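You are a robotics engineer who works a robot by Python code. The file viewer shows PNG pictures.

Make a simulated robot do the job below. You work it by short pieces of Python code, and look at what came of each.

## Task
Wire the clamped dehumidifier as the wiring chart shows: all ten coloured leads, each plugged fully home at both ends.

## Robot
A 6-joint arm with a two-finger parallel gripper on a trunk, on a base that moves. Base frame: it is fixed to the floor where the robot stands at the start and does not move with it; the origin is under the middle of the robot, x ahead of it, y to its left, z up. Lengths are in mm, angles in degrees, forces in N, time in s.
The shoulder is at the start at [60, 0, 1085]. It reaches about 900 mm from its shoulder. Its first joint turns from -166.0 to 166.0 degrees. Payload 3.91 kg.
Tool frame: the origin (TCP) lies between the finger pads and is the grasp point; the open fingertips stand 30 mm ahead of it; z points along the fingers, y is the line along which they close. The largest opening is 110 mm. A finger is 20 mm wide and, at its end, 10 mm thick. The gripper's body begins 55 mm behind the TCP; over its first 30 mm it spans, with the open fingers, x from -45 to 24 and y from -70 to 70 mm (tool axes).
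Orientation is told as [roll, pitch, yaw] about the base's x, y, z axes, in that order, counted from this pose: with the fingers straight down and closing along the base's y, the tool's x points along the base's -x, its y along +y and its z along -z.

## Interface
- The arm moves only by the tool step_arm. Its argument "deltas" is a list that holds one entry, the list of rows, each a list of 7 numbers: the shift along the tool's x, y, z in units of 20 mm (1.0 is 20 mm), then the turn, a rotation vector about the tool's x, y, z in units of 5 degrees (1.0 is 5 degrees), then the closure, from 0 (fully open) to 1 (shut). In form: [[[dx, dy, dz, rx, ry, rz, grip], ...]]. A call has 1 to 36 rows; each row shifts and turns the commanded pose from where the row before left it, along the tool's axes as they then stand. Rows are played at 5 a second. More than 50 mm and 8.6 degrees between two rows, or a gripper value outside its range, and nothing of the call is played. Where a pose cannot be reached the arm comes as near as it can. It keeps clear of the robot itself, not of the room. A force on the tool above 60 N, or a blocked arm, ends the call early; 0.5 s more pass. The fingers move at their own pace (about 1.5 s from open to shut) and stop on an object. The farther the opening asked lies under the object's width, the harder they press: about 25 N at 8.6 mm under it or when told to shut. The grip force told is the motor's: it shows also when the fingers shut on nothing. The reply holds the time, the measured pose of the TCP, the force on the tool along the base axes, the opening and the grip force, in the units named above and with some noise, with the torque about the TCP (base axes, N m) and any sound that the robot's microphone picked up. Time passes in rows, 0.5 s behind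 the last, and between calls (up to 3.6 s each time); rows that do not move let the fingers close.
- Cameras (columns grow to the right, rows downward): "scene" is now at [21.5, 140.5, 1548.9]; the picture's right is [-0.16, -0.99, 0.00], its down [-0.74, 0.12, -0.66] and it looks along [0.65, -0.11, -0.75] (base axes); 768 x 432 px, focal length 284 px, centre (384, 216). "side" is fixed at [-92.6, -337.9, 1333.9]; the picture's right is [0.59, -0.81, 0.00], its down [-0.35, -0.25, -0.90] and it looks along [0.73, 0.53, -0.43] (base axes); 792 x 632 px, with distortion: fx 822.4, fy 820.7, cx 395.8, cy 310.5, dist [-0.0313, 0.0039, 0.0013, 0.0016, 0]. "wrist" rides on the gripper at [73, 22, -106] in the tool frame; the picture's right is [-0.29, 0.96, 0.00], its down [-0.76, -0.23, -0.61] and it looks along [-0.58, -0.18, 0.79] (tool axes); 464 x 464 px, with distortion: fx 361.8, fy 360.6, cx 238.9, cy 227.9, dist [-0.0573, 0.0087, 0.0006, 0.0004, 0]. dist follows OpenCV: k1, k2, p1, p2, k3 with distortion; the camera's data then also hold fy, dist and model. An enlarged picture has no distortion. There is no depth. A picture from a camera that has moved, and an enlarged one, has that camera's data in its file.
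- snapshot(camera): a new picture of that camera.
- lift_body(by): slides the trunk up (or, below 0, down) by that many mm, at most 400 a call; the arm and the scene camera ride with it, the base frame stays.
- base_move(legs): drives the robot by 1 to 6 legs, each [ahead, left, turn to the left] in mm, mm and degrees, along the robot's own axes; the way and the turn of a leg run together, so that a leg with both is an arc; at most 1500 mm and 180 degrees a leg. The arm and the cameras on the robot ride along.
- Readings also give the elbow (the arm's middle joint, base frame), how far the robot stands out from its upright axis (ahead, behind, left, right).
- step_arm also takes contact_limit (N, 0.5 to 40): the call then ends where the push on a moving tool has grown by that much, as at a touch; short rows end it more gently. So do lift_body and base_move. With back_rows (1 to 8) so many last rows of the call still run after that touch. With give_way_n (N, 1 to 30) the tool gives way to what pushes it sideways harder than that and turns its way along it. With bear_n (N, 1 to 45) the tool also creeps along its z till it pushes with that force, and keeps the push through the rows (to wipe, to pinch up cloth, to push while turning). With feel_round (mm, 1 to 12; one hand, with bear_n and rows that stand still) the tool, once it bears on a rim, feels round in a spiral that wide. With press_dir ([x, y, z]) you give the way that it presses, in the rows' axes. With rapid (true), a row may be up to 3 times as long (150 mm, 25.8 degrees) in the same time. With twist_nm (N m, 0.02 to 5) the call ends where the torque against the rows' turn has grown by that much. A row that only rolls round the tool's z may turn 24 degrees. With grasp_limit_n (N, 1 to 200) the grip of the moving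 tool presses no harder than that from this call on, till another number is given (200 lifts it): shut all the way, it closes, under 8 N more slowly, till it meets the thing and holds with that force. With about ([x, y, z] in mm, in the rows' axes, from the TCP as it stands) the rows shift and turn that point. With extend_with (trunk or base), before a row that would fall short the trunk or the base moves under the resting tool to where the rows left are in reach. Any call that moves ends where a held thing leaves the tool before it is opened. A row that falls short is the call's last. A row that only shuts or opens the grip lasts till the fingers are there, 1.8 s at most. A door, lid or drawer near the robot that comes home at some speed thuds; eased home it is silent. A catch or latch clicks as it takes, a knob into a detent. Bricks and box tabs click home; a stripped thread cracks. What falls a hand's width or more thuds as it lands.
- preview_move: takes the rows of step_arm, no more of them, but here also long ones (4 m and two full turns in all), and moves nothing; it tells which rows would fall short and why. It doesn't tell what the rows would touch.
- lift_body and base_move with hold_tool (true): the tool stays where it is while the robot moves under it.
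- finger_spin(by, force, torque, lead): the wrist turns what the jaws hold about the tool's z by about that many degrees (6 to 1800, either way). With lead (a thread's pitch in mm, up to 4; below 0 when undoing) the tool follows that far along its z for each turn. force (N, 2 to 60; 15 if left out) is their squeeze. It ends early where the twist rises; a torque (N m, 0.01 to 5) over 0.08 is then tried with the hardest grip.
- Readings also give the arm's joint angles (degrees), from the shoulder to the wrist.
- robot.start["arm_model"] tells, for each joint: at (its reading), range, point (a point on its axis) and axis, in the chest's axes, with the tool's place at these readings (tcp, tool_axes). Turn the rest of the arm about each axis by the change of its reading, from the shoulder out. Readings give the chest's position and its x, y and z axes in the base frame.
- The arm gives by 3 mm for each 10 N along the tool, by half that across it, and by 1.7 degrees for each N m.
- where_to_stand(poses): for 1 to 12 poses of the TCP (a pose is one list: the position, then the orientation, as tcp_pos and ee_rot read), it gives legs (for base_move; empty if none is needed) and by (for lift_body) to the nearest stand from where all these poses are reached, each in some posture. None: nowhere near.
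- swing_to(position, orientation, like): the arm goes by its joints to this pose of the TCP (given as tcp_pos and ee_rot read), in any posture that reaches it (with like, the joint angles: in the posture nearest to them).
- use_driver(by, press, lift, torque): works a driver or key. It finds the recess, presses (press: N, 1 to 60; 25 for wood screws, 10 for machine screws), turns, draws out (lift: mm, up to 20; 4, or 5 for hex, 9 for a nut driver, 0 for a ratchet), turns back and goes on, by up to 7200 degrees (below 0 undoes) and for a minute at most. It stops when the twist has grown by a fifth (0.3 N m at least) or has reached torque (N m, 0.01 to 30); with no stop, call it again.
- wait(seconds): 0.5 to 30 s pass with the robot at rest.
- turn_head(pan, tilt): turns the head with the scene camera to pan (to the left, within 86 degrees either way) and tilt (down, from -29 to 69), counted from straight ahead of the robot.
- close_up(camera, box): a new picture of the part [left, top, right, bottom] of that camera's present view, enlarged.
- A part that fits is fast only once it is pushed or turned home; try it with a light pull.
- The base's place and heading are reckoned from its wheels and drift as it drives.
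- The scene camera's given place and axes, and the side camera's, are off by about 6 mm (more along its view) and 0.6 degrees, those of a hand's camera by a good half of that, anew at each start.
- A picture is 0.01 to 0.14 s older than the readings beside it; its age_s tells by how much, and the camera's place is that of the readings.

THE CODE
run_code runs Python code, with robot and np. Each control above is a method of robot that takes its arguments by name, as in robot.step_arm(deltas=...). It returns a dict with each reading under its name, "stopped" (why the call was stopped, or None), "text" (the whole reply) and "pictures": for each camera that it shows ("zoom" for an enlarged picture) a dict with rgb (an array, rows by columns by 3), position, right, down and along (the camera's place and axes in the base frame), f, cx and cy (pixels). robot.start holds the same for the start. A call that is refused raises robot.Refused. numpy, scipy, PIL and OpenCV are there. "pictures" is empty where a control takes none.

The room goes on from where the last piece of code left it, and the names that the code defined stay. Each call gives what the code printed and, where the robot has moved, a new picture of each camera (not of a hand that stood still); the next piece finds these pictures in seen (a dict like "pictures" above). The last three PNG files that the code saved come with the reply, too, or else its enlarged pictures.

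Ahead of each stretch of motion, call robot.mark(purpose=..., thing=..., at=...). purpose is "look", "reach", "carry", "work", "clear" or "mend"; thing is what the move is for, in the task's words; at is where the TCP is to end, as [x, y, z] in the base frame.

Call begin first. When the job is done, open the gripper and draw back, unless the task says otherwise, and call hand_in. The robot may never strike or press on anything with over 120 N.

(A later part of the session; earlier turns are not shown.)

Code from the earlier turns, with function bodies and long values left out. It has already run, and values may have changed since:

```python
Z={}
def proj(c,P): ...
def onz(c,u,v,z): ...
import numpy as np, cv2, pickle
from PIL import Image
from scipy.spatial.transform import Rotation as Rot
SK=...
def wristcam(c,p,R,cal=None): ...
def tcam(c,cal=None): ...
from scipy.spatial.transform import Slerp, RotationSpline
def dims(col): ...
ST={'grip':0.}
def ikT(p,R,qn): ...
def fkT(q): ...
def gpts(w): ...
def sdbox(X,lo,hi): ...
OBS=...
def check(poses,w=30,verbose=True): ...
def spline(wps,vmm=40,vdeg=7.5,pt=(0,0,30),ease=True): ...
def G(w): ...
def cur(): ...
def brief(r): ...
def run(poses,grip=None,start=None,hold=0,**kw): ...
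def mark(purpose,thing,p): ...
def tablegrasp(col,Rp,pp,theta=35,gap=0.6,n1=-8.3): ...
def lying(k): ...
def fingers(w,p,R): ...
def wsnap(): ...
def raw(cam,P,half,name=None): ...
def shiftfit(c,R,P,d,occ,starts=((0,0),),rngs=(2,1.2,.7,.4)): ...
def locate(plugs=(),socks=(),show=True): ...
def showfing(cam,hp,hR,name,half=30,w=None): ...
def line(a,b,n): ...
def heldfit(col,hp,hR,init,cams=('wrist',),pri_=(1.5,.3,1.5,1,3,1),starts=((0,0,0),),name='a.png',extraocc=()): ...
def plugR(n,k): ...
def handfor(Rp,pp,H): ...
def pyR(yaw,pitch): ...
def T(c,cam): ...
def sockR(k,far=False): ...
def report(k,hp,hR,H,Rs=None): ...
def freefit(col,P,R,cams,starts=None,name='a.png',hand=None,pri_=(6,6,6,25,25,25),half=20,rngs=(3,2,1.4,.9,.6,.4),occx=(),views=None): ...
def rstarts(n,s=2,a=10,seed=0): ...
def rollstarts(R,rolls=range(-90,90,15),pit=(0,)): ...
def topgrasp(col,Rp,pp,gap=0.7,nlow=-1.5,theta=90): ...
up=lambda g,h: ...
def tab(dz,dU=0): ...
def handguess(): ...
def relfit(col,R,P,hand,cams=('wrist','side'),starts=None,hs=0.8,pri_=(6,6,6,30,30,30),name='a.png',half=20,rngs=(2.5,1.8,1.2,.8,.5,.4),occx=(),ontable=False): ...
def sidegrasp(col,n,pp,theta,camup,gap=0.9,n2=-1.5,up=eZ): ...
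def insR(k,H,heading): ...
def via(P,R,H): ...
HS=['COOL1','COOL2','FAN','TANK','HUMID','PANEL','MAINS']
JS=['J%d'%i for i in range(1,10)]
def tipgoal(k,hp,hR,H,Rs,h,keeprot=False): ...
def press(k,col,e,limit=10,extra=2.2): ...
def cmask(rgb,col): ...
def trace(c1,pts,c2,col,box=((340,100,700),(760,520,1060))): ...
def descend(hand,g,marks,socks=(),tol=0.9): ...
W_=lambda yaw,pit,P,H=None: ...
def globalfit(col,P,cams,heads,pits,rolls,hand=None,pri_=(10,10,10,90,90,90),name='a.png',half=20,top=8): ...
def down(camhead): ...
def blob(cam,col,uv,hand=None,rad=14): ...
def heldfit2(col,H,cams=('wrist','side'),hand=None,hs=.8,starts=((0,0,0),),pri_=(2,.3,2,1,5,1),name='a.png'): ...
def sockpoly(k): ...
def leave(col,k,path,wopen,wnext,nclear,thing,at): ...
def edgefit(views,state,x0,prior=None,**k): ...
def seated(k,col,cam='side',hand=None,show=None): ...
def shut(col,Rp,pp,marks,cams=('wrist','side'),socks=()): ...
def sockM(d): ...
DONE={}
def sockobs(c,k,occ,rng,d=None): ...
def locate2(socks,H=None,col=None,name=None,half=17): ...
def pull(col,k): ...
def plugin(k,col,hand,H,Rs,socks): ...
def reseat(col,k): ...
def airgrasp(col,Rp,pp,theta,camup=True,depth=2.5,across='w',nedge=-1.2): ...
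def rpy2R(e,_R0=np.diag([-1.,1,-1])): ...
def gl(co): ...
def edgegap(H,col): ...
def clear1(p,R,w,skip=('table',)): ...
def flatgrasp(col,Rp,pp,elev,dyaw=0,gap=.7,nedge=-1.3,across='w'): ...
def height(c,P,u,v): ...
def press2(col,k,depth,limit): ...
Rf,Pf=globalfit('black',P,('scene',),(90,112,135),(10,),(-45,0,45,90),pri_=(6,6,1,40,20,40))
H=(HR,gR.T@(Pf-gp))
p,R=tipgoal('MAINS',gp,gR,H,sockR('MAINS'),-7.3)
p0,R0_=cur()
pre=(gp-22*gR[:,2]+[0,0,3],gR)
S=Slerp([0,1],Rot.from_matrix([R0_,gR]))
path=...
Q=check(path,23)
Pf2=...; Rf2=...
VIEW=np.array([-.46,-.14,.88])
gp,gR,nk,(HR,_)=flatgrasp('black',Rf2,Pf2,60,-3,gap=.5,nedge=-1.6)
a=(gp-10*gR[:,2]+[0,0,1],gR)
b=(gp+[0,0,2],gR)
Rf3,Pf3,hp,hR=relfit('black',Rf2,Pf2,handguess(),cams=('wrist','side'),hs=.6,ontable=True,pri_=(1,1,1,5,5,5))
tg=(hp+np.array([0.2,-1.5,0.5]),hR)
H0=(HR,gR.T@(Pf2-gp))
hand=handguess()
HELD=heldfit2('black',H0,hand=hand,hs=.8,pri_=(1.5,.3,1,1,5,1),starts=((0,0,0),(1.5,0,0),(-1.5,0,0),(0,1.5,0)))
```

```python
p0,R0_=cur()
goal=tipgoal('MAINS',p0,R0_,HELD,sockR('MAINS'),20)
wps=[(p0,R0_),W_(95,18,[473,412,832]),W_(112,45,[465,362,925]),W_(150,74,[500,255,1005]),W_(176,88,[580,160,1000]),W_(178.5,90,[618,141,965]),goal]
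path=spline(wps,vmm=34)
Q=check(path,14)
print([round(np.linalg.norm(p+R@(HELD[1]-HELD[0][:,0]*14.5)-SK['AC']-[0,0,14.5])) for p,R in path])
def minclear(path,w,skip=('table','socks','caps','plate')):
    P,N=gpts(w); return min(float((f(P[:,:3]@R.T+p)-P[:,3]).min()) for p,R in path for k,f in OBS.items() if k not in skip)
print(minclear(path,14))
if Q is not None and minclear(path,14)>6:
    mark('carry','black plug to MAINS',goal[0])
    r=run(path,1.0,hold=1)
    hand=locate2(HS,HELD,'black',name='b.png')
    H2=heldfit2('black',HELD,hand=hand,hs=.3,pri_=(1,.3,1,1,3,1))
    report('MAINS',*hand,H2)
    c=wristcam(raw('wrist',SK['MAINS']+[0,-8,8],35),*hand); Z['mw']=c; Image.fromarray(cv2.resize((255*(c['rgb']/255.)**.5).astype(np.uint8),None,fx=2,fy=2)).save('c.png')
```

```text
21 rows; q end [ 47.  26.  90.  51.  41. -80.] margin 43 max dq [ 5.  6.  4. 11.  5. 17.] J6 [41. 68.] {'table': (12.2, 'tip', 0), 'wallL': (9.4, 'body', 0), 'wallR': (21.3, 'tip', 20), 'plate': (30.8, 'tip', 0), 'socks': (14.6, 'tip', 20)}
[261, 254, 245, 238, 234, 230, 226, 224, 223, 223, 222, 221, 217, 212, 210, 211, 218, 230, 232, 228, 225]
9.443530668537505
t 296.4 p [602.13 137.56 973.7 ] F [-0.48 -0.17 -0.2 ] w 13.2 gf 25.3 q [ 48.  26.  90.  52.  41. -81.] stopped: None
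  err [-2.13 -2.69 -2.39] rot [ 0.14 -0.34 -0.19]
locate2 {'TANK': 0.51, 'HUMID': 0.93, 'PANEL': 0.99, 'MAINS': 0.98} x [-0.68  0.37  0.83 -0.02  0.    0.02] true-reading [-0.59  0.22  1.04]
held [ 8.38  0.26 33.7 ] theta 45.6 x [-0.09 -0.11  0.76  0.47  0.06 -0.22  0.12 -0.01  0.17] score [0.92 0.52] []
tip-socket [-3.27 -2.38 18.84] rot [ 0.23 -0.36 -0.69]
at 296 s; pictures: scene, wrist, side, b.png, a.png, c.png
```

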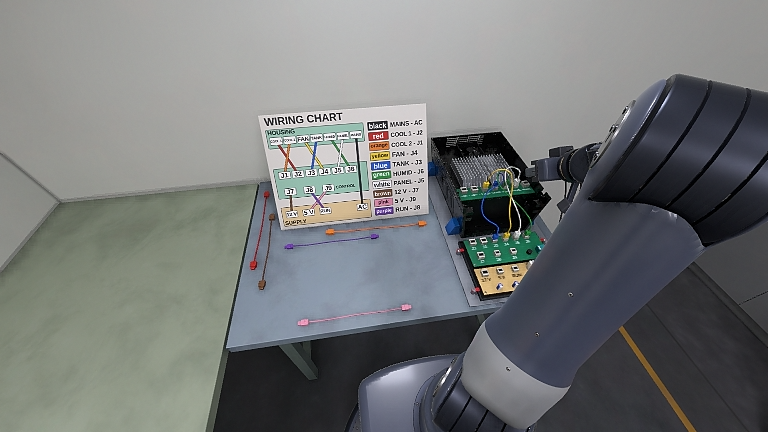

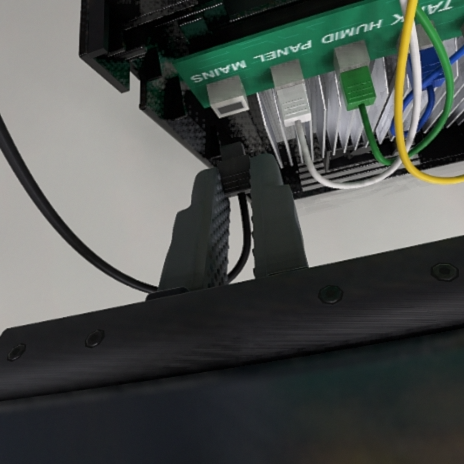

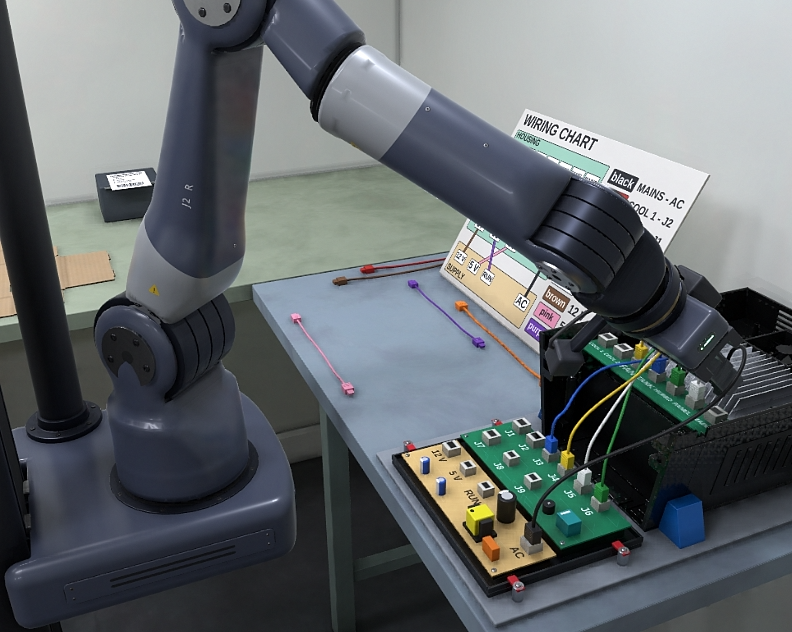

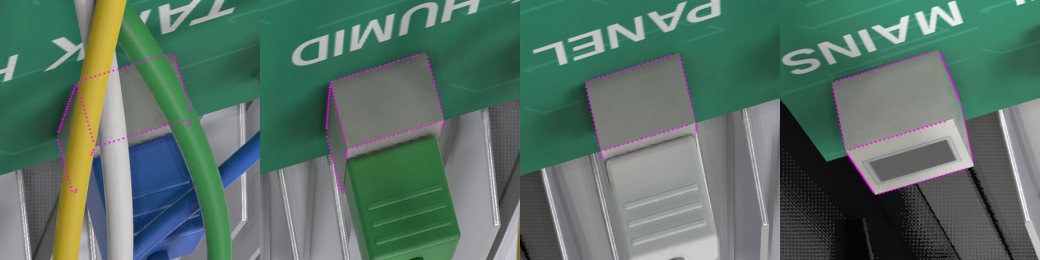

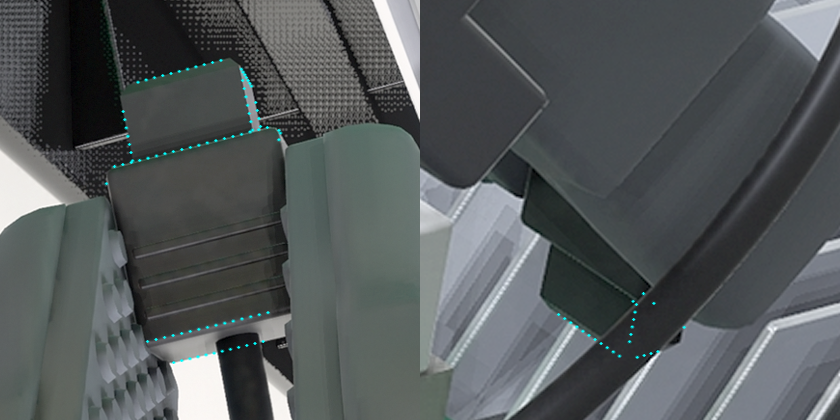

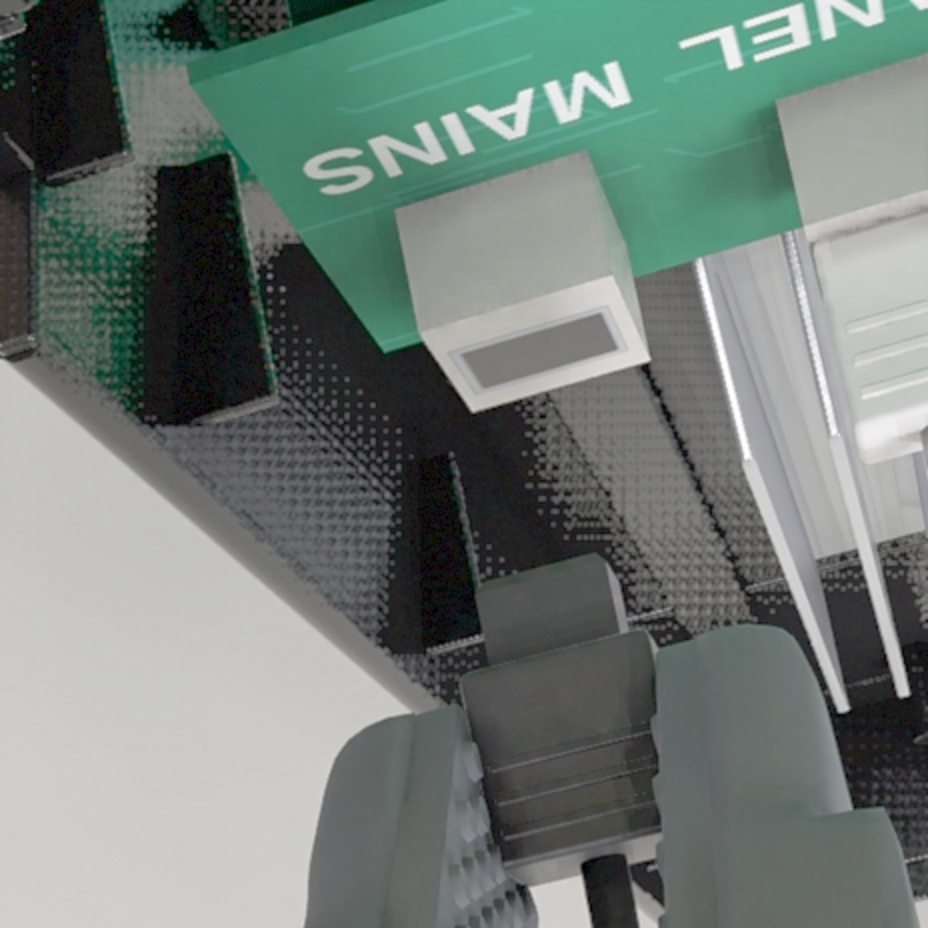

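```python
c=Z['mw']
for z in (918,921,924,927): print(z,'rib tip',onz(c,275/2,402/2,z),'rib root',onz(c,190/2,428/2,z),'wall top',onz(c,200/2,490/2,927))
print('board corners',onz(c,190/2,80/2,909),onz(c,385/2,352/2,909))
ims=[]
for cam in ('scene','side'):
    c2=tcam(raw(cam,SK['MAINS']+[-5,-15,0],30)); Z['m'+cam]=c2; im=(255*(c2['rgb']/255.)**.5).astype(np.uint8)
    for z in (912,915,918,921,924,927):
        q=proj(c2,onz(c,275/2,402/2,z))[0]; cv2.circle(im,tuple(np.round(q).astype(int)),2,(255,0,0),-1)
    Image.fromarray(cv2.resize(im,None,fx=1.3,fy=1.3)).save(cam+'.png')
```

```text
918 rib tip [620.91 118.53 918.  ] rib root [620.86 111.26 918.  ] wall top [612.98 114.05 927.  ]
921 rib tip [615.09 120.37 921.  ] rib root [615.04 113.38 921.  ] wall top [612.98 114.05 927.  ]
924 rib tip [609.27 122.22 924.  ] rib root [609.23 115.51 924.  ] wall top [612.98 114.05 927.  ]
927 rib tip [603.45 124.06 927.  ] rib root [603.41 117.63 927.  ] wall top [612.98 114.05 927.  ]
board corners [593.3  125.57 909.  ] [635.7  124.26 909.  ]
at 296 s; pictures: scene.png, side.png
```

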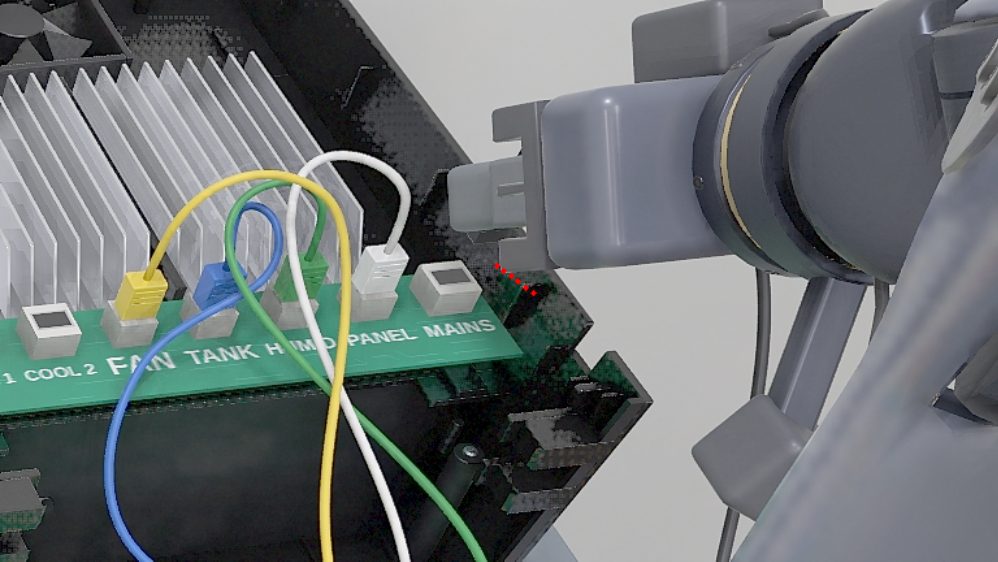

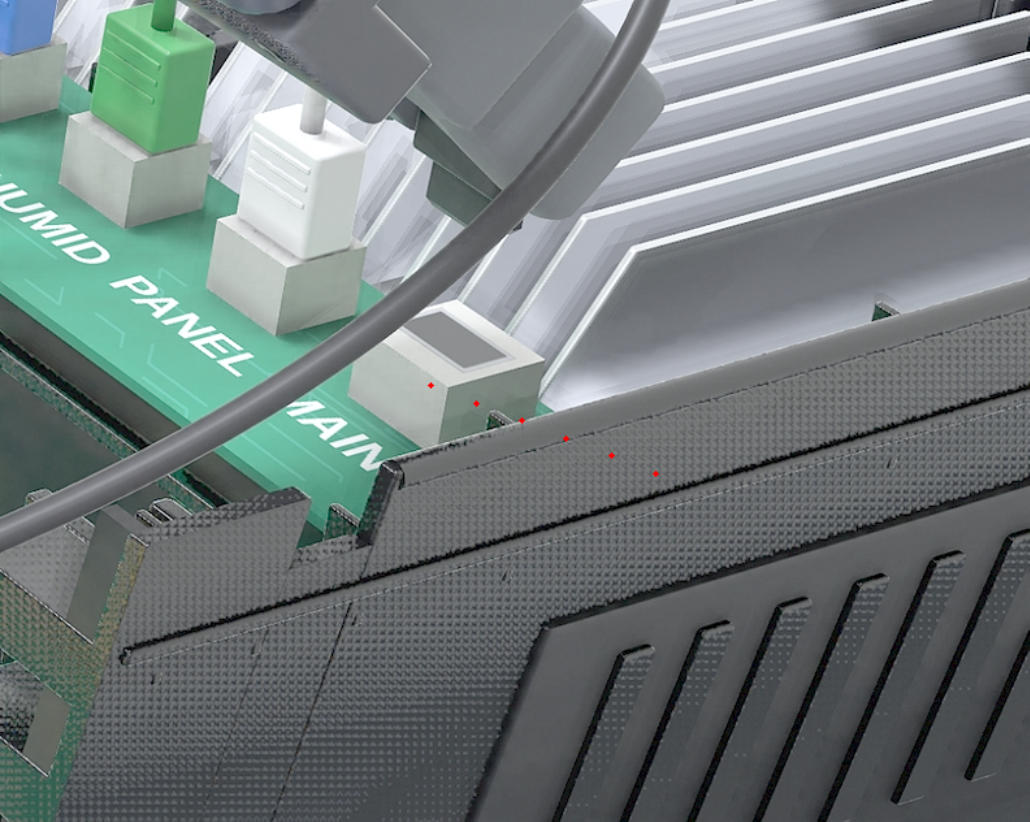

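```python
def plugin(k,col,hand,H,Rs,socks):
    hp,hR=hand; big_=dims(col)[1]>13
    for it in range(3):
        e=report(k,hp,hR,H,Rs)
        if e[2]<4.6 and np.abs(e[:2]).max()<1.3: break
        tg=tipgoal(k,hp,hR,H,Rs,min(2.6,max(e[2]-.5,1.8))); n=max(2,int(np.linalg.norm(tg[0]-hp)/3))
        r=run(line((hp,hR),tg,n),1.0,start=(hp,hR),contact_limit=5)
        hp,hR=locate2(socks,H,col)
        if r['stopped']: report(k,hp,hR,H,Rs); return False
    else:
        e=report(k,hp,hR,H,Rs)
    r=press(k,col,e,limit=20 if big_ else 13,extra=7.8 if big_ else 5.2); snap='snap' in r['text']
    if snap: DONE[k]=col; pull(col,k)
    hand=locate2(socks,H,col); report(k,*hand,H,Rs); ST['hand']=hand
    Image.fromarray(seated(k,col,'wrist',hand)).save('a.png')
    return snap
OBS['wallR']=lambda X:sdbox(X,(541,106,799),(870,116,927))
HELD=(H2[0],0.3*HELD[1]+0.7*H2[1])
snap=plugin('MAINS','black',hand,HELD,sockR('MAINS'),HS); print(snap)
```

```text
tip-socket [-3.04 -2.42 18.81] rot [ 0.23 -0.36 -0.69]
t 297.7 p [605.51 140.49 959.4 ] F [-0.38  0.24 -0.6 ] w 13.2 gf 25.0 q [ 47.  28.  91.  55.  39. -84.] stopped: None
  err [0.7  0.37 0.75] rot [ 0.42 -0.4  -0.09]
locate2 {'TANK': 0.65, 'HUMID': 0.94, 'PANEL': 0.98, 'MAINS': 0.75} x [-0.25  0.06 -0.68  0.    0.01 -0.01] true-reading [ 0.46 -0.48 -0.99]
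tip-socket [1.39 0.01 2.48] rot [ 0.3  -0.37 -0.19]
t 298.6 p [602.79 139.58 959.5 ] F [ 0.24 -0.21 -0.5 ] w 13.2 gf 24.7 q [ 47.  28.  91.  54.  40. -84.] stopped: None
  err [-2.02 -0.54  1.48] rot [-0.06  0.21  0.21]
locate2 {'TANK': 0.65, 'HUMID': 0.92, 'PANEL': 0.97, 'MAINS': 0.89} x [-0.19  1.04 -0.87  0.01  0.02  0.  ] true-reading [ 0.89  0.53 -1.41]
tip-socket [-1.31 -0.01  1.95] rot [-0.12  0.29  0.27]
t 299.4 p [604.62 141.01 957.9 ] F [ 0.34 -0.96  0.4 ] w 13.2 gf 24.6 q [ 47.  28.  91.  54.  39. -83.] stopped: None
  err [-0.19  0.89  0.05] rot [-0.05  0.21 -0.39]
locate2 {'TANK': 0.64, 'HUMID': 0.92, 'PANEL': 0.94, 'MAINS': 0.79} x [-0.33 -0.34 -0.59 -0.01  0.01  0.08] true-reading [-0.   -0.24 -0.61]
tip-socket [-0.42  0.49  1.13] rot [-0.11  0.35 -0.27]
t 303.6 p [602.98 139.46 948.8 ] F [-0.68  0.76 15.  ] w 13.2 gf 25.0 q [ 47.  28.  92.  57.  38. -87.] stopped: None heard: snap
  err [-1.98 -1.16  7.43] rot [-0.01 -0.9   0.2 ]
t 305.8 p [603.61 139.37 949.2 ] F [-4.26  1.31 -1.1 ] w 13.2 gf 25.0 q [ 47.  28.  92.  54.  38. -84.] stopped: None
  err [ 0.63 -0.09 -8.1 ] rot [0.23 1.2  0.01]
pull: moved [ 0.63 -0.09  0.4 ]
locate2 {'TANK': 0.7, 'HUMID': 0.89, 'PANEL': 0.94, 'MAINS': 0.89} x [-0.13  1.17 -0.7  -0.02  0.01  0.02] true-reading [ 1.35  0.66 -0.32]
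tip-socket [-0.23 -0.15 -7.35] rot [ 0.02  0.59 -0.22]
MAINS black wrist gap -0.02 [ 0.05 -0.19 -0.02  0.46  0.13  1.23] score 0.88
True
at 306 s; pictures: scene, wrist, side, a.png
```

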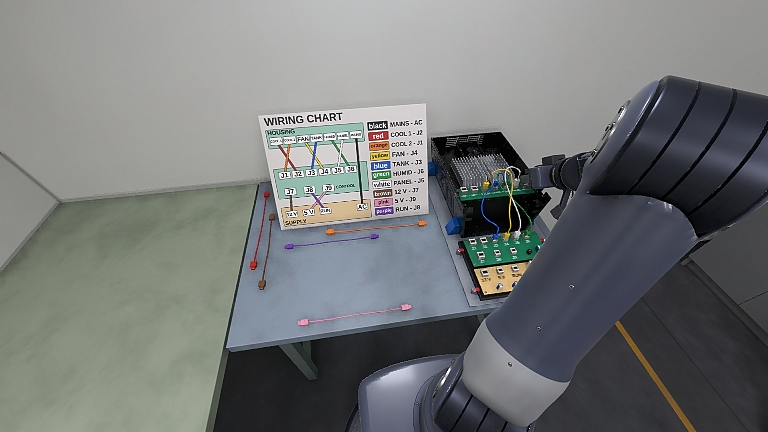

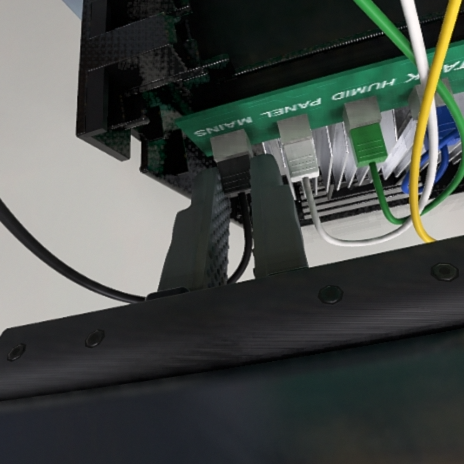

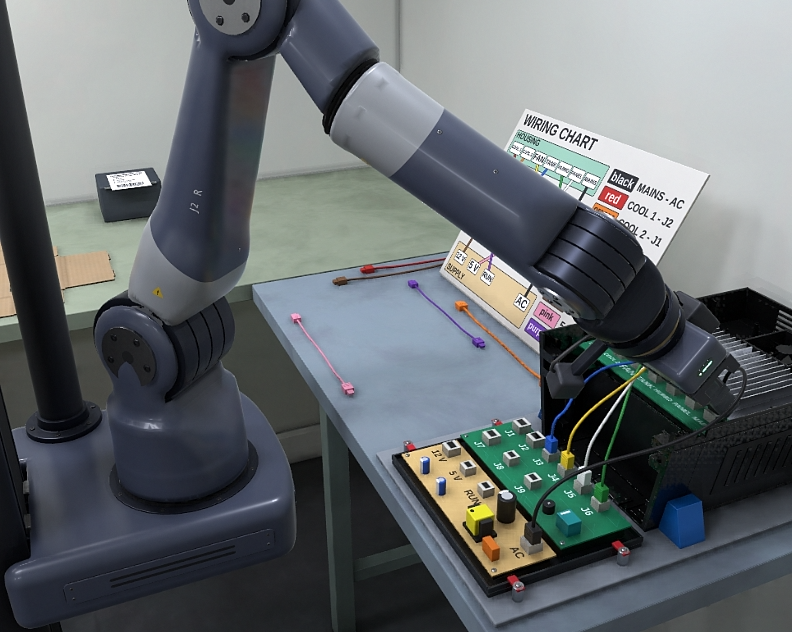

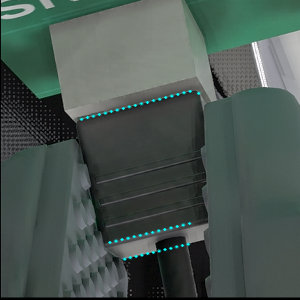

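```python
Rp,pp=lying('orangeA')
for dy in (6,10,14):
    for el in (42,48,54,60):
        p,R,nk,_=flatgrasp('orange',Rp,pp,el,dy); q=ikT(p,R,np.array([-20,45,80,-20,80,0.]))
        print(dy,el,np.round(nk,1),np.round(q),clear1(p,R,24))
def tractrix(path,H,B,L,loss=25):
    B=np.array(B,float); out=[]
    for (p1,R1),(p2,R2) in zip(path,path[1:]):
        for t in np.linspace(0,1,6)[1:]:
            a=(1-t)*(p1+R1@(H[1]-H[0][:,0]*14.5))+t*(p2+R2@(H[1]-H[0][:,0]*14.5)); h=a[2]-803
            Le=max(np.sqrt(max(L*L-h*h,0))-loss*min(1,h/40),0); d=a[:2]-B; n=np.linalg.norm(d)
            if n>Le: B=B+d/n*(n-Le)
        out.append(np.round(B).astype(int).tolist())
    return out
```

```text
6 42 [-11.5  -3.8] [-17.  47.  89. -51.  69. -47.] {'chart': (-2.1, 'body')}
6 48 [-13.9  -3.8] [-15.  45.  89. -46.  65. -51.] {'chart': (1.5, 'body')}
6 54 [-16.9  -3.8] [-13.  43.  90. -41.  62. -56.] {'chart': (4.8, 'body')}
6 60 [-18.6  -3.8] [-10.  41.  90. -36.  59. -62.] {'chart': (7.0, 'tip')}
10 42 [-11.5  -3.8] [-17.  46.  91. -53.  66. -48.] {'chart': (2.8, 'body')}
10 48 [-13.9  -3.8] [-15.  43.  91. -48.  62. -52.] {'chart': (6.2, 'body')}
10 54 [-16.9  -3.8] [-13.  42.  92. -43.  59. -58.] {'chart': (7.7, 'tip')}
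10 60 [-18.6  -3.8] [-10.  40.  92. -37.  56. -64.] {'chart': (7.9, 'tip')}
14 42 [-11.5  -3.8] [-17.  45.  94. -56.  63. -48.] {'chart': (7.7, 'tip')}
14 48 [-13.9  -3.8] [-15.  42.  94. -51.  60. -53.] {'chart': (8.1, 'tip')}
14 54 [-16.9  -3.8] [-13.  40.  94. -45.  56. -59.] {'chart': (8.6, 'tip')}
14 60 [-18.6  -3.8] [-10.  39.  93. -38.  54. -66.] {'chart': (8.9, 'tip')}
at 306 s; pictures: none, as the robot has not moved
```

```python
gp,gR,nk,(HR,_)=flatgrasp('orange',Rp,pp,52,12,gap=.6,nedge=-1.7); print(nk,clear1(gp,gR,24))
p0,R0_=cur()
pre=(gp-10*gR[:,2]+[-2,0,14],gR)
a=(p0-24*R0_[:,2]+[0,0,8],R0_)
S=Slerp([0,1],Rot.from_matrix([R0_,gR]))
path=line((p0,R0_),a,2)+spline([a,(a[0]+[-26,6,34],R0_),(np.array([555,290,1030.]),S(.4).as_matrix()),(np.array([595,410,975.]),S(.9).as_matrix()),(pre[0]+[-5,4,35],gR),pre],vmm=36)
Q=check(path,24); print(minclear(path[2:],24))
if Q is not None and minclear(path[2:],24)>8:
    r=leave('black','MAINS',path,18.5,24,4,'orange lead, near plug',gp)
    hand=locate(['orangeA'],show=True)
    showfing('side',*hand,'b.png')
```

```text
(np.float64(-16.355331688610725), np.float64(-3.8999999999999773)) {'chart': (8.1, 'tip')}
24 rows; q end [-14.  39.  92. -44.  61. -59.] margin 45 max dq [4. 5. 2. 7. 3. 3.] J6 [40. 70.] {'table': (22.5, 'tip', 23), 'chart': (20.9, 'tip', 23), 'housing': (24.1, 'tip', 0), 'wallR': (6.8, 'tip', 0), 'block': (34.5, 'tip', 23), 'socks': (6.6, 'tip', 0)}
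20.925067977698397
t 307.9 p [ 566.95  145.57 1001.7 ] F [ 0.97 -0.47  0.4 ] w 18.2 gf 0.1 q [ 50.  20.  93.  50.  45. -80.] stopped: None
  err [ 1.64  1.84 -0.5 ] rot [-0.23 -0.42 -0.05]
t 312.3 p [622.24 437.12 851.9 ] F [ 1.02  0.83 -0.2 ] w 24.7 gf 0.0 q [-15.  39.  92. -45.  61. -58.] stopped: None
  err [2.03 1.33 0.72] rot [-0.34 -0.45  0.12]
used ['orangeA'] res 0.0015088191349452466 true-reading [ 1.44  0.15 -1.29] [-0.13 -0.03  0.18]
at 312 s; pictures: scene, wrist, side, a.png, b.png
```

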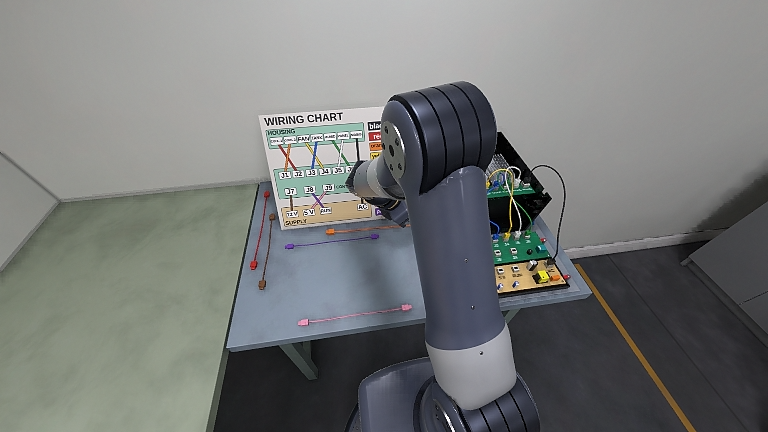

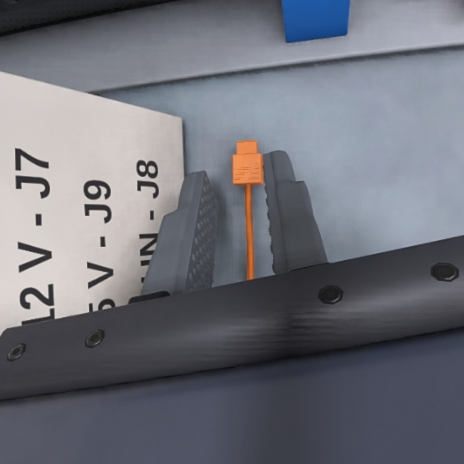

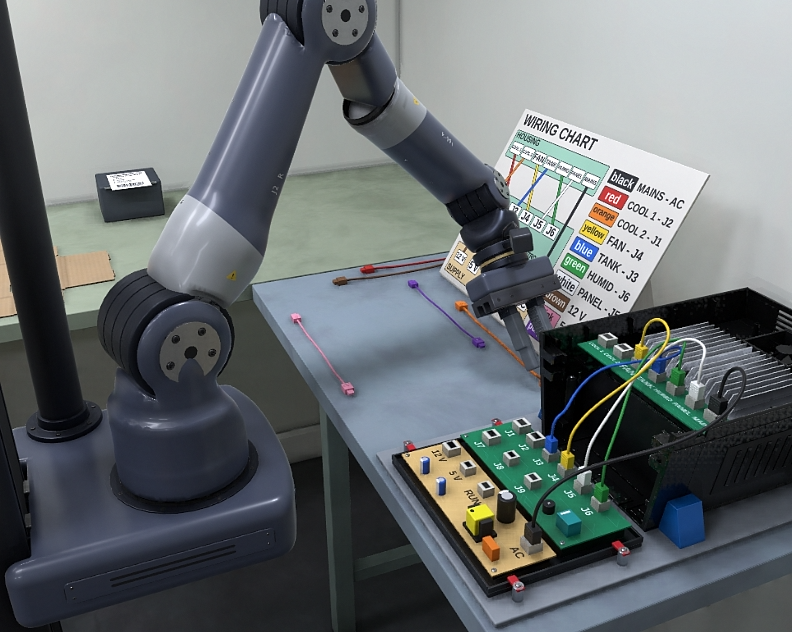

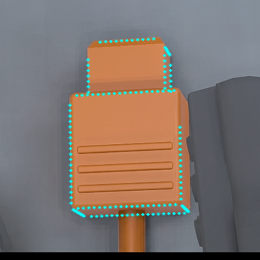

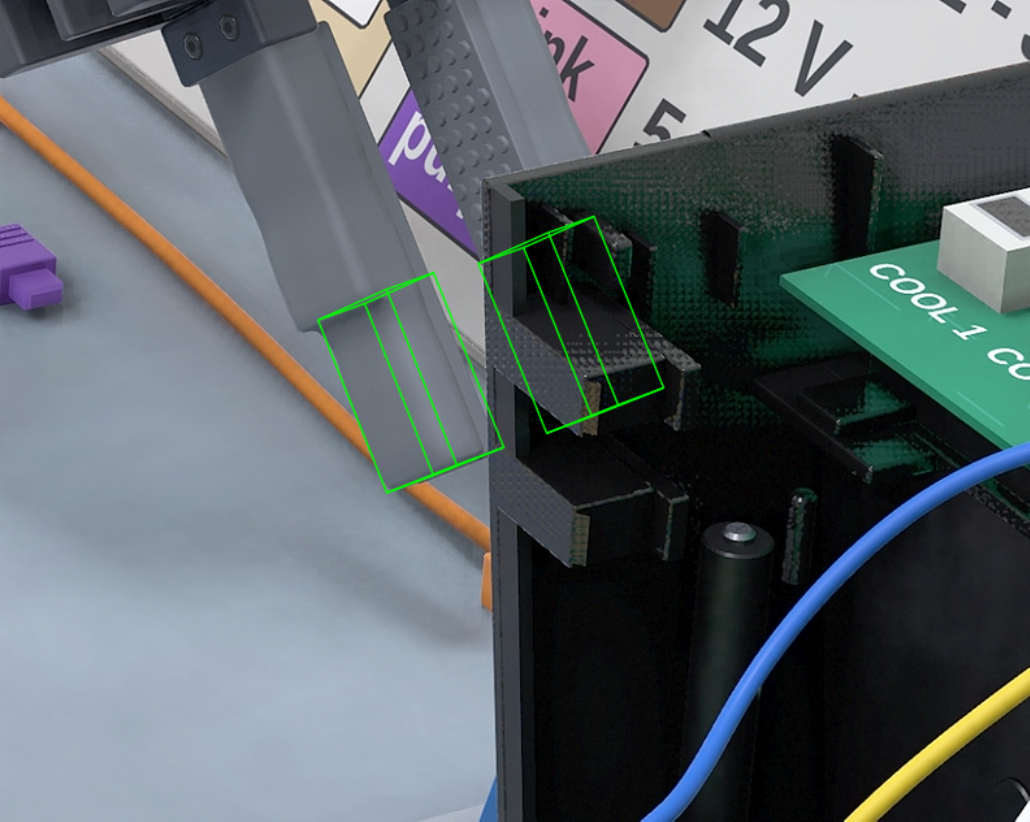

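```python
print(hand[0]-pre[0])
hp,hR,e=descend(hand,(gp,gR),['orangeA'])
print('plug in tool',hR.T@(pp-hp),'planned',gR.T@(pp-gp))
```

```text
[ 3.47  1.48 -0.57]
t 314.3 p [621.51 429.71 829.  ] F [-1.3   0.04  0.4 ] w 24.8 gf 0.6 q [-13.  41.  93. -46.  59. -57.] stopped: None
  err [-1.61  0.01  0.  ] rot [ 0.2   0.03 -0.39]
used ['orangeA'] res 0.009421980125425852 true-reading [ 1.11 -0.14  0.65] [-0.05 -0.15  0.19]
off [-0.49 -0.12  0.36] in tool [ 0.26  0.5  -0.25]
plug in tool [ 5.    0.92 37.14] planned [ 5.17  1.46 36.9 ]
at 314 s; pictures: scene, wrist, side, 1599_zoom.png
```

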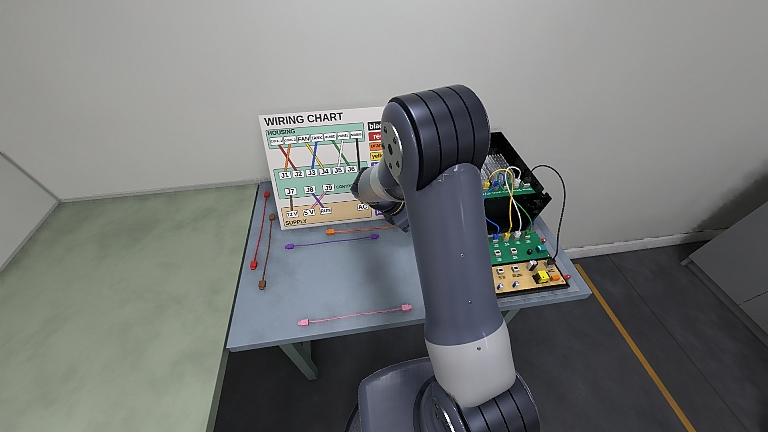

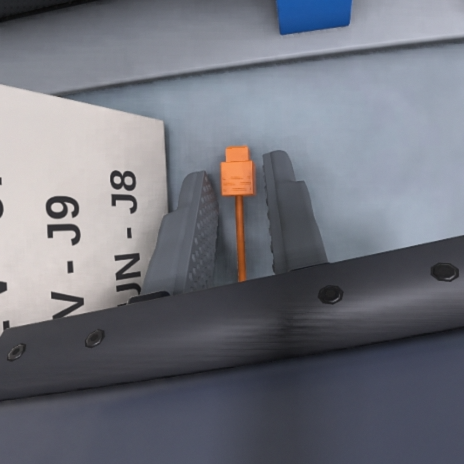

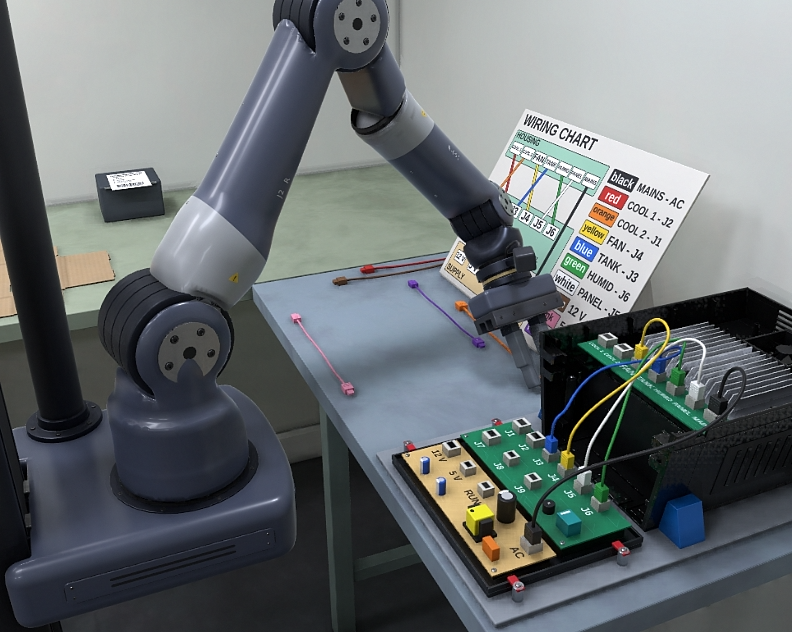

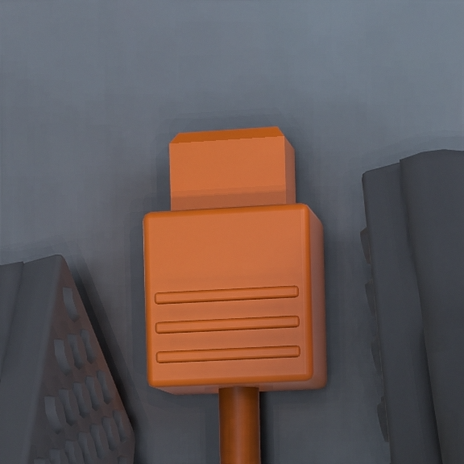

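```python
tg=(hp+np.array([0.,0,-0.5]),hR)
r=run([tg]*5,1.0,start=(hp,hR))
H0=(HR,gR.T@(pp-gp)); H0[1][1]=0
hand=handguess()
HELD=heldfit2('orange',H0,cams=('wrist',),hand=hand,hs=.8,pri_=(1.5,.3,.4,1,3,1),starts=((0,0,0),(1.5,0,0),(-1.5,0,0)))
edgegap(HELD,'orange')
```

```text
t 315.7 p [621.28 429.7  829.  ] F [0.73 1.13 2.4 ] w 13.2 gf 24.5 q [-13.  41.  93. -46.  59. -57.] stopped: None
  err [-1.34  0.12 -0.15] rot [ 0.05  0.15 -0.19]
held [ 6.19  0.08 37.28] theta 49.7 x [ 1.04 -0.08  0.33 -0.39  2.28  0.16  0.    0.    0.  ] score [0.92] [0.9, 0.9]
finger end stands 2.4 behind the plug face
at 316 s; pictures: scene, wrist, side, a.png
```

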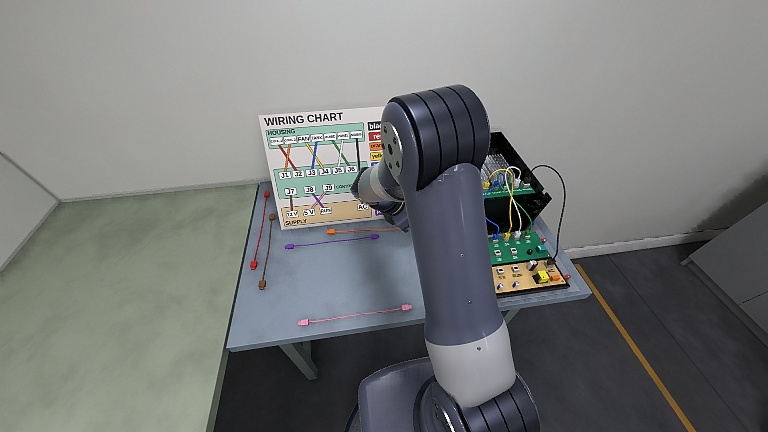

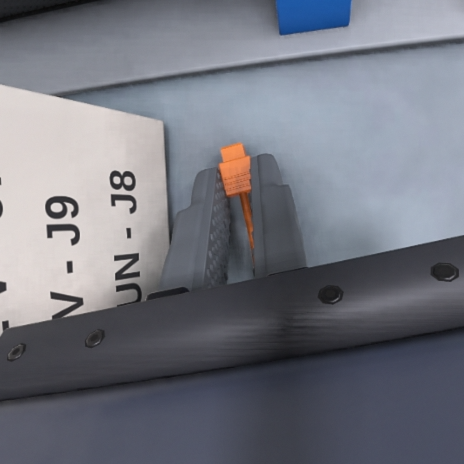

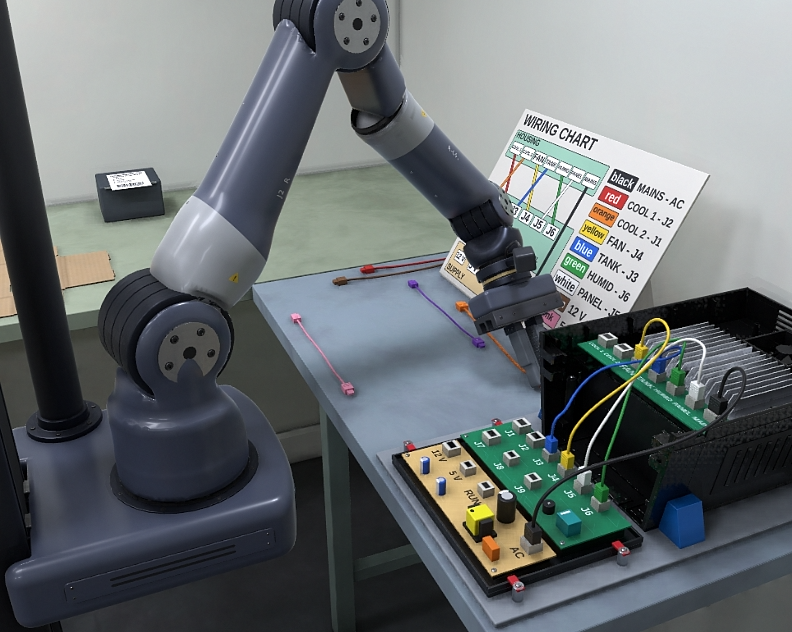

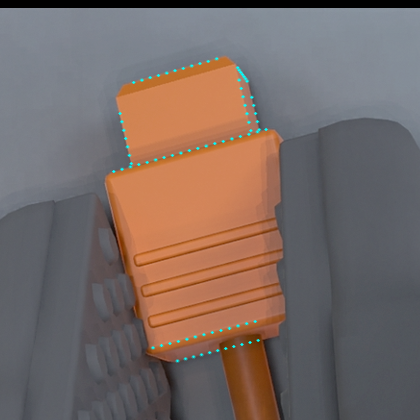

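```python
p0,R0_=cur()
goal=tipgoal('J1',p0,R0_,HELD,sockR('J1'),15)
wps=[(p0,R0_),W_(-83,5,[622,404,828]),W_(-95,18,[605,400,915]),W_(-135,48,[550,368,935]),W_(-170,80,[512,325,890]),goal]
path=spline(wps,vmm=28)
Q=check(path,14); print(minclear(path,14))
print(tractrix([(p0,R0_)]+path,HELD,(640.7,655),238))
```

```text
22 rows; q end [  41.   14.  132.  103.   30. -134.] margin 20 max dq [ 4.  4.  5. 19.  5. 16.] J6 [30. 75.] {'table': (9.1, 'tip', 0), 'chart': (17.3, 'body', 0), 'wallL': (14.1, 'tip', 14), 'boards': (34.2, 'tip', 21), 'block': (30.1, 'tip', 0), 'socks': (24.1, 'tip', 21)}
14.070892627303312
[[640, 648], [639, 637], [638, 624], [637, 614], [635, 601], [634, 591], [632, 583], [630, 573], [627, 563], [624, 553], [621, 543], [618, 533], [614, 525], [611, 518], [609, 512], [606, 507], [604, 502], [602, 498], [600, 495], [600, 494], [599, 493], [599, 492]]
at 316 s; pictures: none, as the robot has not moved
```

```python
wps=[(p0,R0_),W_(-83,5,[624,404,828]),W_(-92,18,[618,394,935]),W_(-135,48,[552,366,952]),W_(-170,80,[510,325,895]),goal]
path=spline(wps,vmm=28)
Q=check(path,14); print(minclear(path,14))
print(tractrix([(p0,R0_)]+path,HELD,(640.7,655),238))
if Q is not None and minclear(path,14)>8:
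    mark('carry','orange plug to J1',goal[0])
    r=run(path,1.0,hold=1)
    hand=locate2(JS,HELD,'orange',name='b.png')
    H2=heldfit2('orange',HELD,hand=hand,hs=.3,pri_=(1,.3,1,1,3,1))
    report('J1',*hand,H2)
```

```text
23 rows; q end [  41.   14.  132.  103.   30. -134.] margin 20 max dq [ 4.  3.  5. 20.  6. 17.] J6 [30. 78.] {'table': (9.1, 'tip', 0), 'chart': (16.8, 'body', 0), 'wallL': (23.2, 'tip', 16), 'boards': (34.2, 'tip', 22), 'block': (30.2, 'tip', 0), 'socks': (24.1, 'tip', 22)}
16.75902506824279
[[640, 648], [639, 637], [638, 624], [637, 614], [636, 600], [635, 580], [633, 569], [632, 560], [631, 551], [628, 542], [626, 533], [623, 524], [620, 515], [616, 508], [614, 502], [611, 498], [610, 495], [608, 492], [607, 490], [606, 488], [606, 488], [606, 488], [606, 488]]
t 321.0 p [497.21 306.13 888.  ] F [ 1.01 -0.33 -0.9 ] w 13.2 gf 24.7 q [  41.   14.  132.  103.   30. -134.] stopped: None
  err [ 1.04 -0.66 -0.23] rot [-0.09 -0.08  0.16]
locate2 {'J1': 0.98, 'J2': 0.98, 'J3': 0.98, 'J4': 0.97, 'J5': 1.0, 'J7': 0.98, 'J8': 0.98} x [-0.91 -0.63 -0.02 -0.    0.05 -0.01] true-reading [-0.65 -0.44 -0.39]
held [ 6.26  0.12 36.95] theta 50.0 x [-0.16 -0.04  0.3  -0.44 -0.3   0.02  0.16 -0.    0.13] score [0.94 1.  ] []
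tip-socket [ 0.03 -1.1  14.53] rot [-0.14  0.35  0.54]
at 322 s; pictures: scene, wrist, side, b.png, a.png
```

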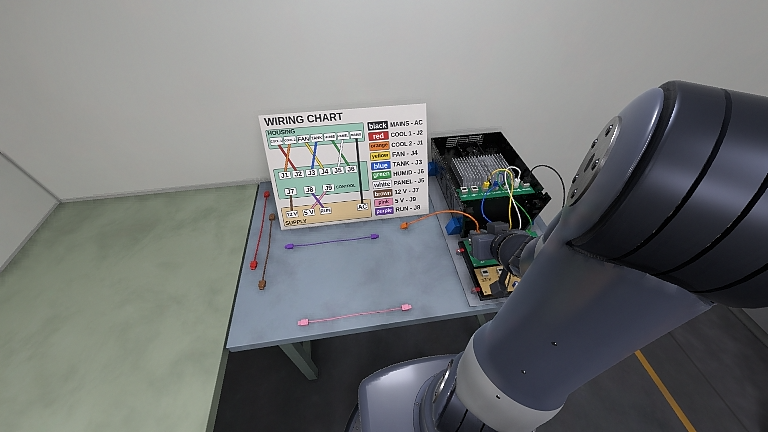

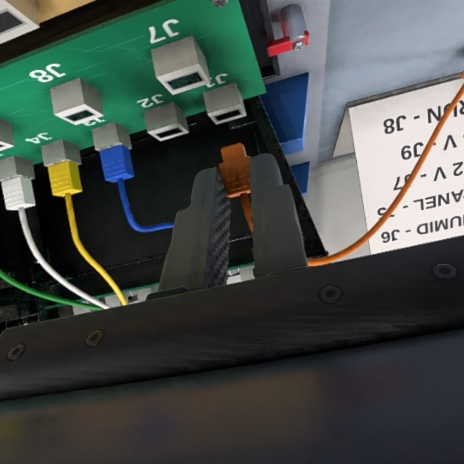

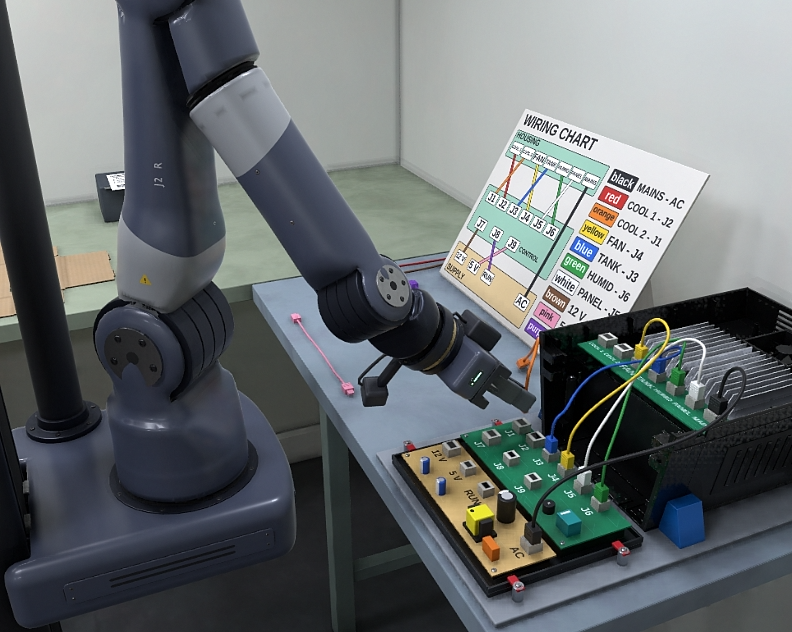

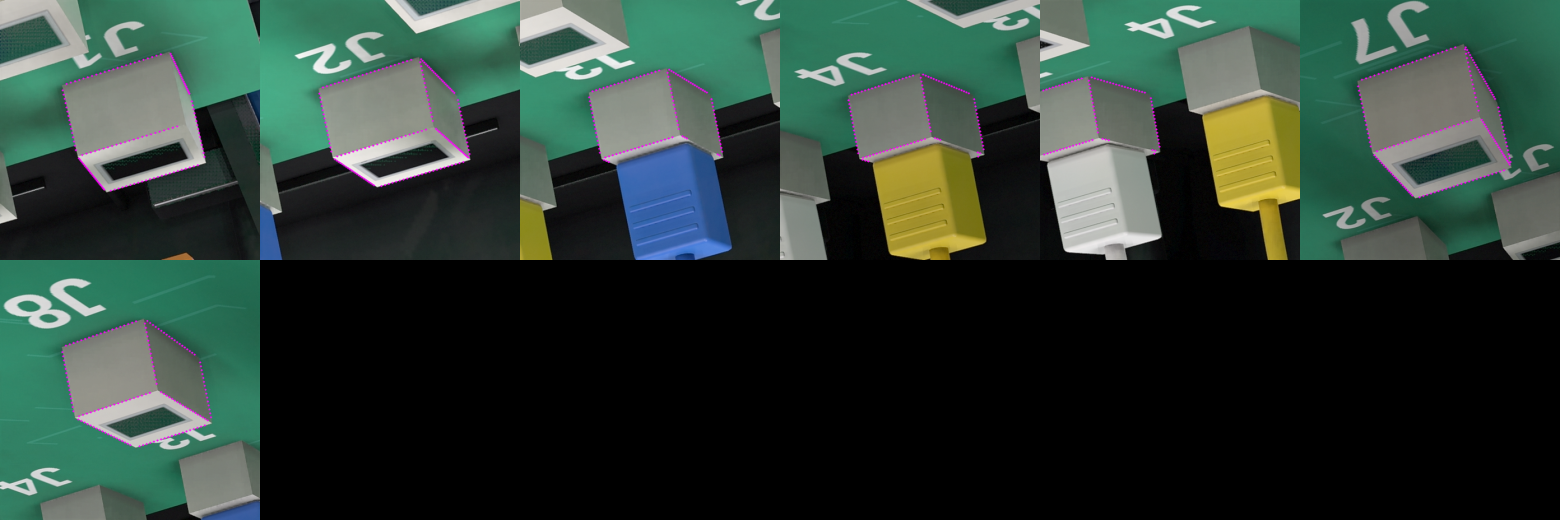

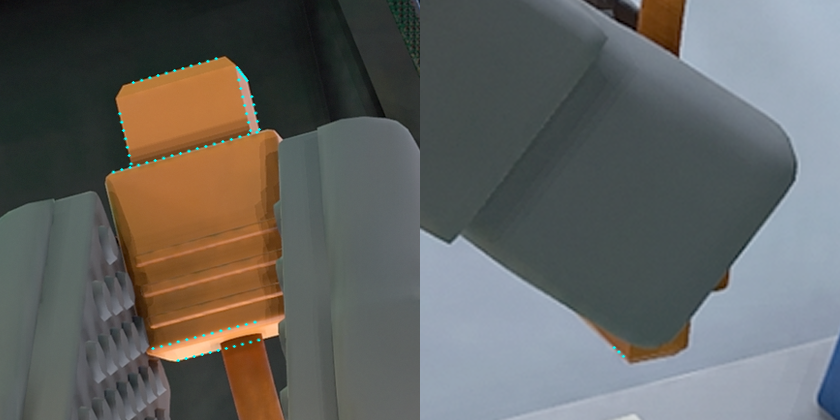

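```python
HELD=H2
p,R=tipgoal('J1',*hand,HELD,sockR('J1'),-7.6); print(clear1(p,R,19,skip=()),ikT(p,R,ST['q']))
snap=plugin('J1','orange',hand,HELD,sockR('J1'),JS); print(snap)
```

```text
{'boards': (11.3, 'tip'), 'clamps': (12.6, 'tip'), 'socks': (2.3, 'tip')} [  40.81   18.72  133.42  114.33   32.47 -146.  ]
tip-socket [ 0.03 -1.1  14.53] rot [-0.14  0.35  0.54]
t 322.6 p [497.87 308.15 876.9 ] F [ 0.2  -0.93  0.  ] w 13.2 gf 25.2 q [  40.   16.  133.  110.   31. -140.] stopped: None
  err [1.56 1.23 1.36] rot [0.1  0.22 0.03]
locate2 {'J1': 0.93, 'J2': 1.0, 'J3': 0.97, 'J4': 0.97, 'J5': 0.99, 'J7': 0.98, 'J8': 0.98} x [-1.07 -0.37 -0.42 -0.05  0.1   0.01] true-reading [-0.62 -0.84 -1.38]
tip-socket [0.72 0.35 2.43] rot [-0.07  0.36  0.02]
t 327.8 p [495.27 306.26 865.9 ] F [-1.59  0.92  1.4 ] w 13.2 gf 25.6 q [  41.   19.  134.  115.   33. -147.] stopped: stopped in row 21: the force on the tool changed by as much as was asked; the commanded pose now lies on the row's line, as far along as the tool got heard: snap
  err [-2.03 -1.61  6.83] rot [-0.16 -0.79 -0.05]
t 329.5 p [495.49 306.28 866.4 ] F [-1.57 -0.69 -0.6 ] w 13.2 gf 25.1 q [  41.   19.  133.  114.   32. -146.] stopped: stopped in row 6: the force on the tool changed by as much as was asked; the commanded pose now lies on the row's line, as far along as the tool got
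  err [ 0.22  0.02 -3.92] rot [0.09 0.6  0.18]
pull: moved [0.22 0.02 0.5 ]
locate2 {'J1': 0.88, 'J2': 0.94, 'J3': 0.9, 'J4': 0.95, 'J5': 0.87, 'J7': 0.97, 'J8': 0.97} x [-0.3   0.25 -0.06 -0.03  0.04 -0.05] true-reading [ 0.43  0.52 -0.56]
tip-socket [-0.46 -0.15 -7.14] rot [-0.1   0.11  0.09]
J1 orange wrist gap 0.18 [ 0.06 -0.08  0.18  0.59  0.07  1.22] score 0.89
True
at 329 s; pictures: scene, wrist, side, a.png
```

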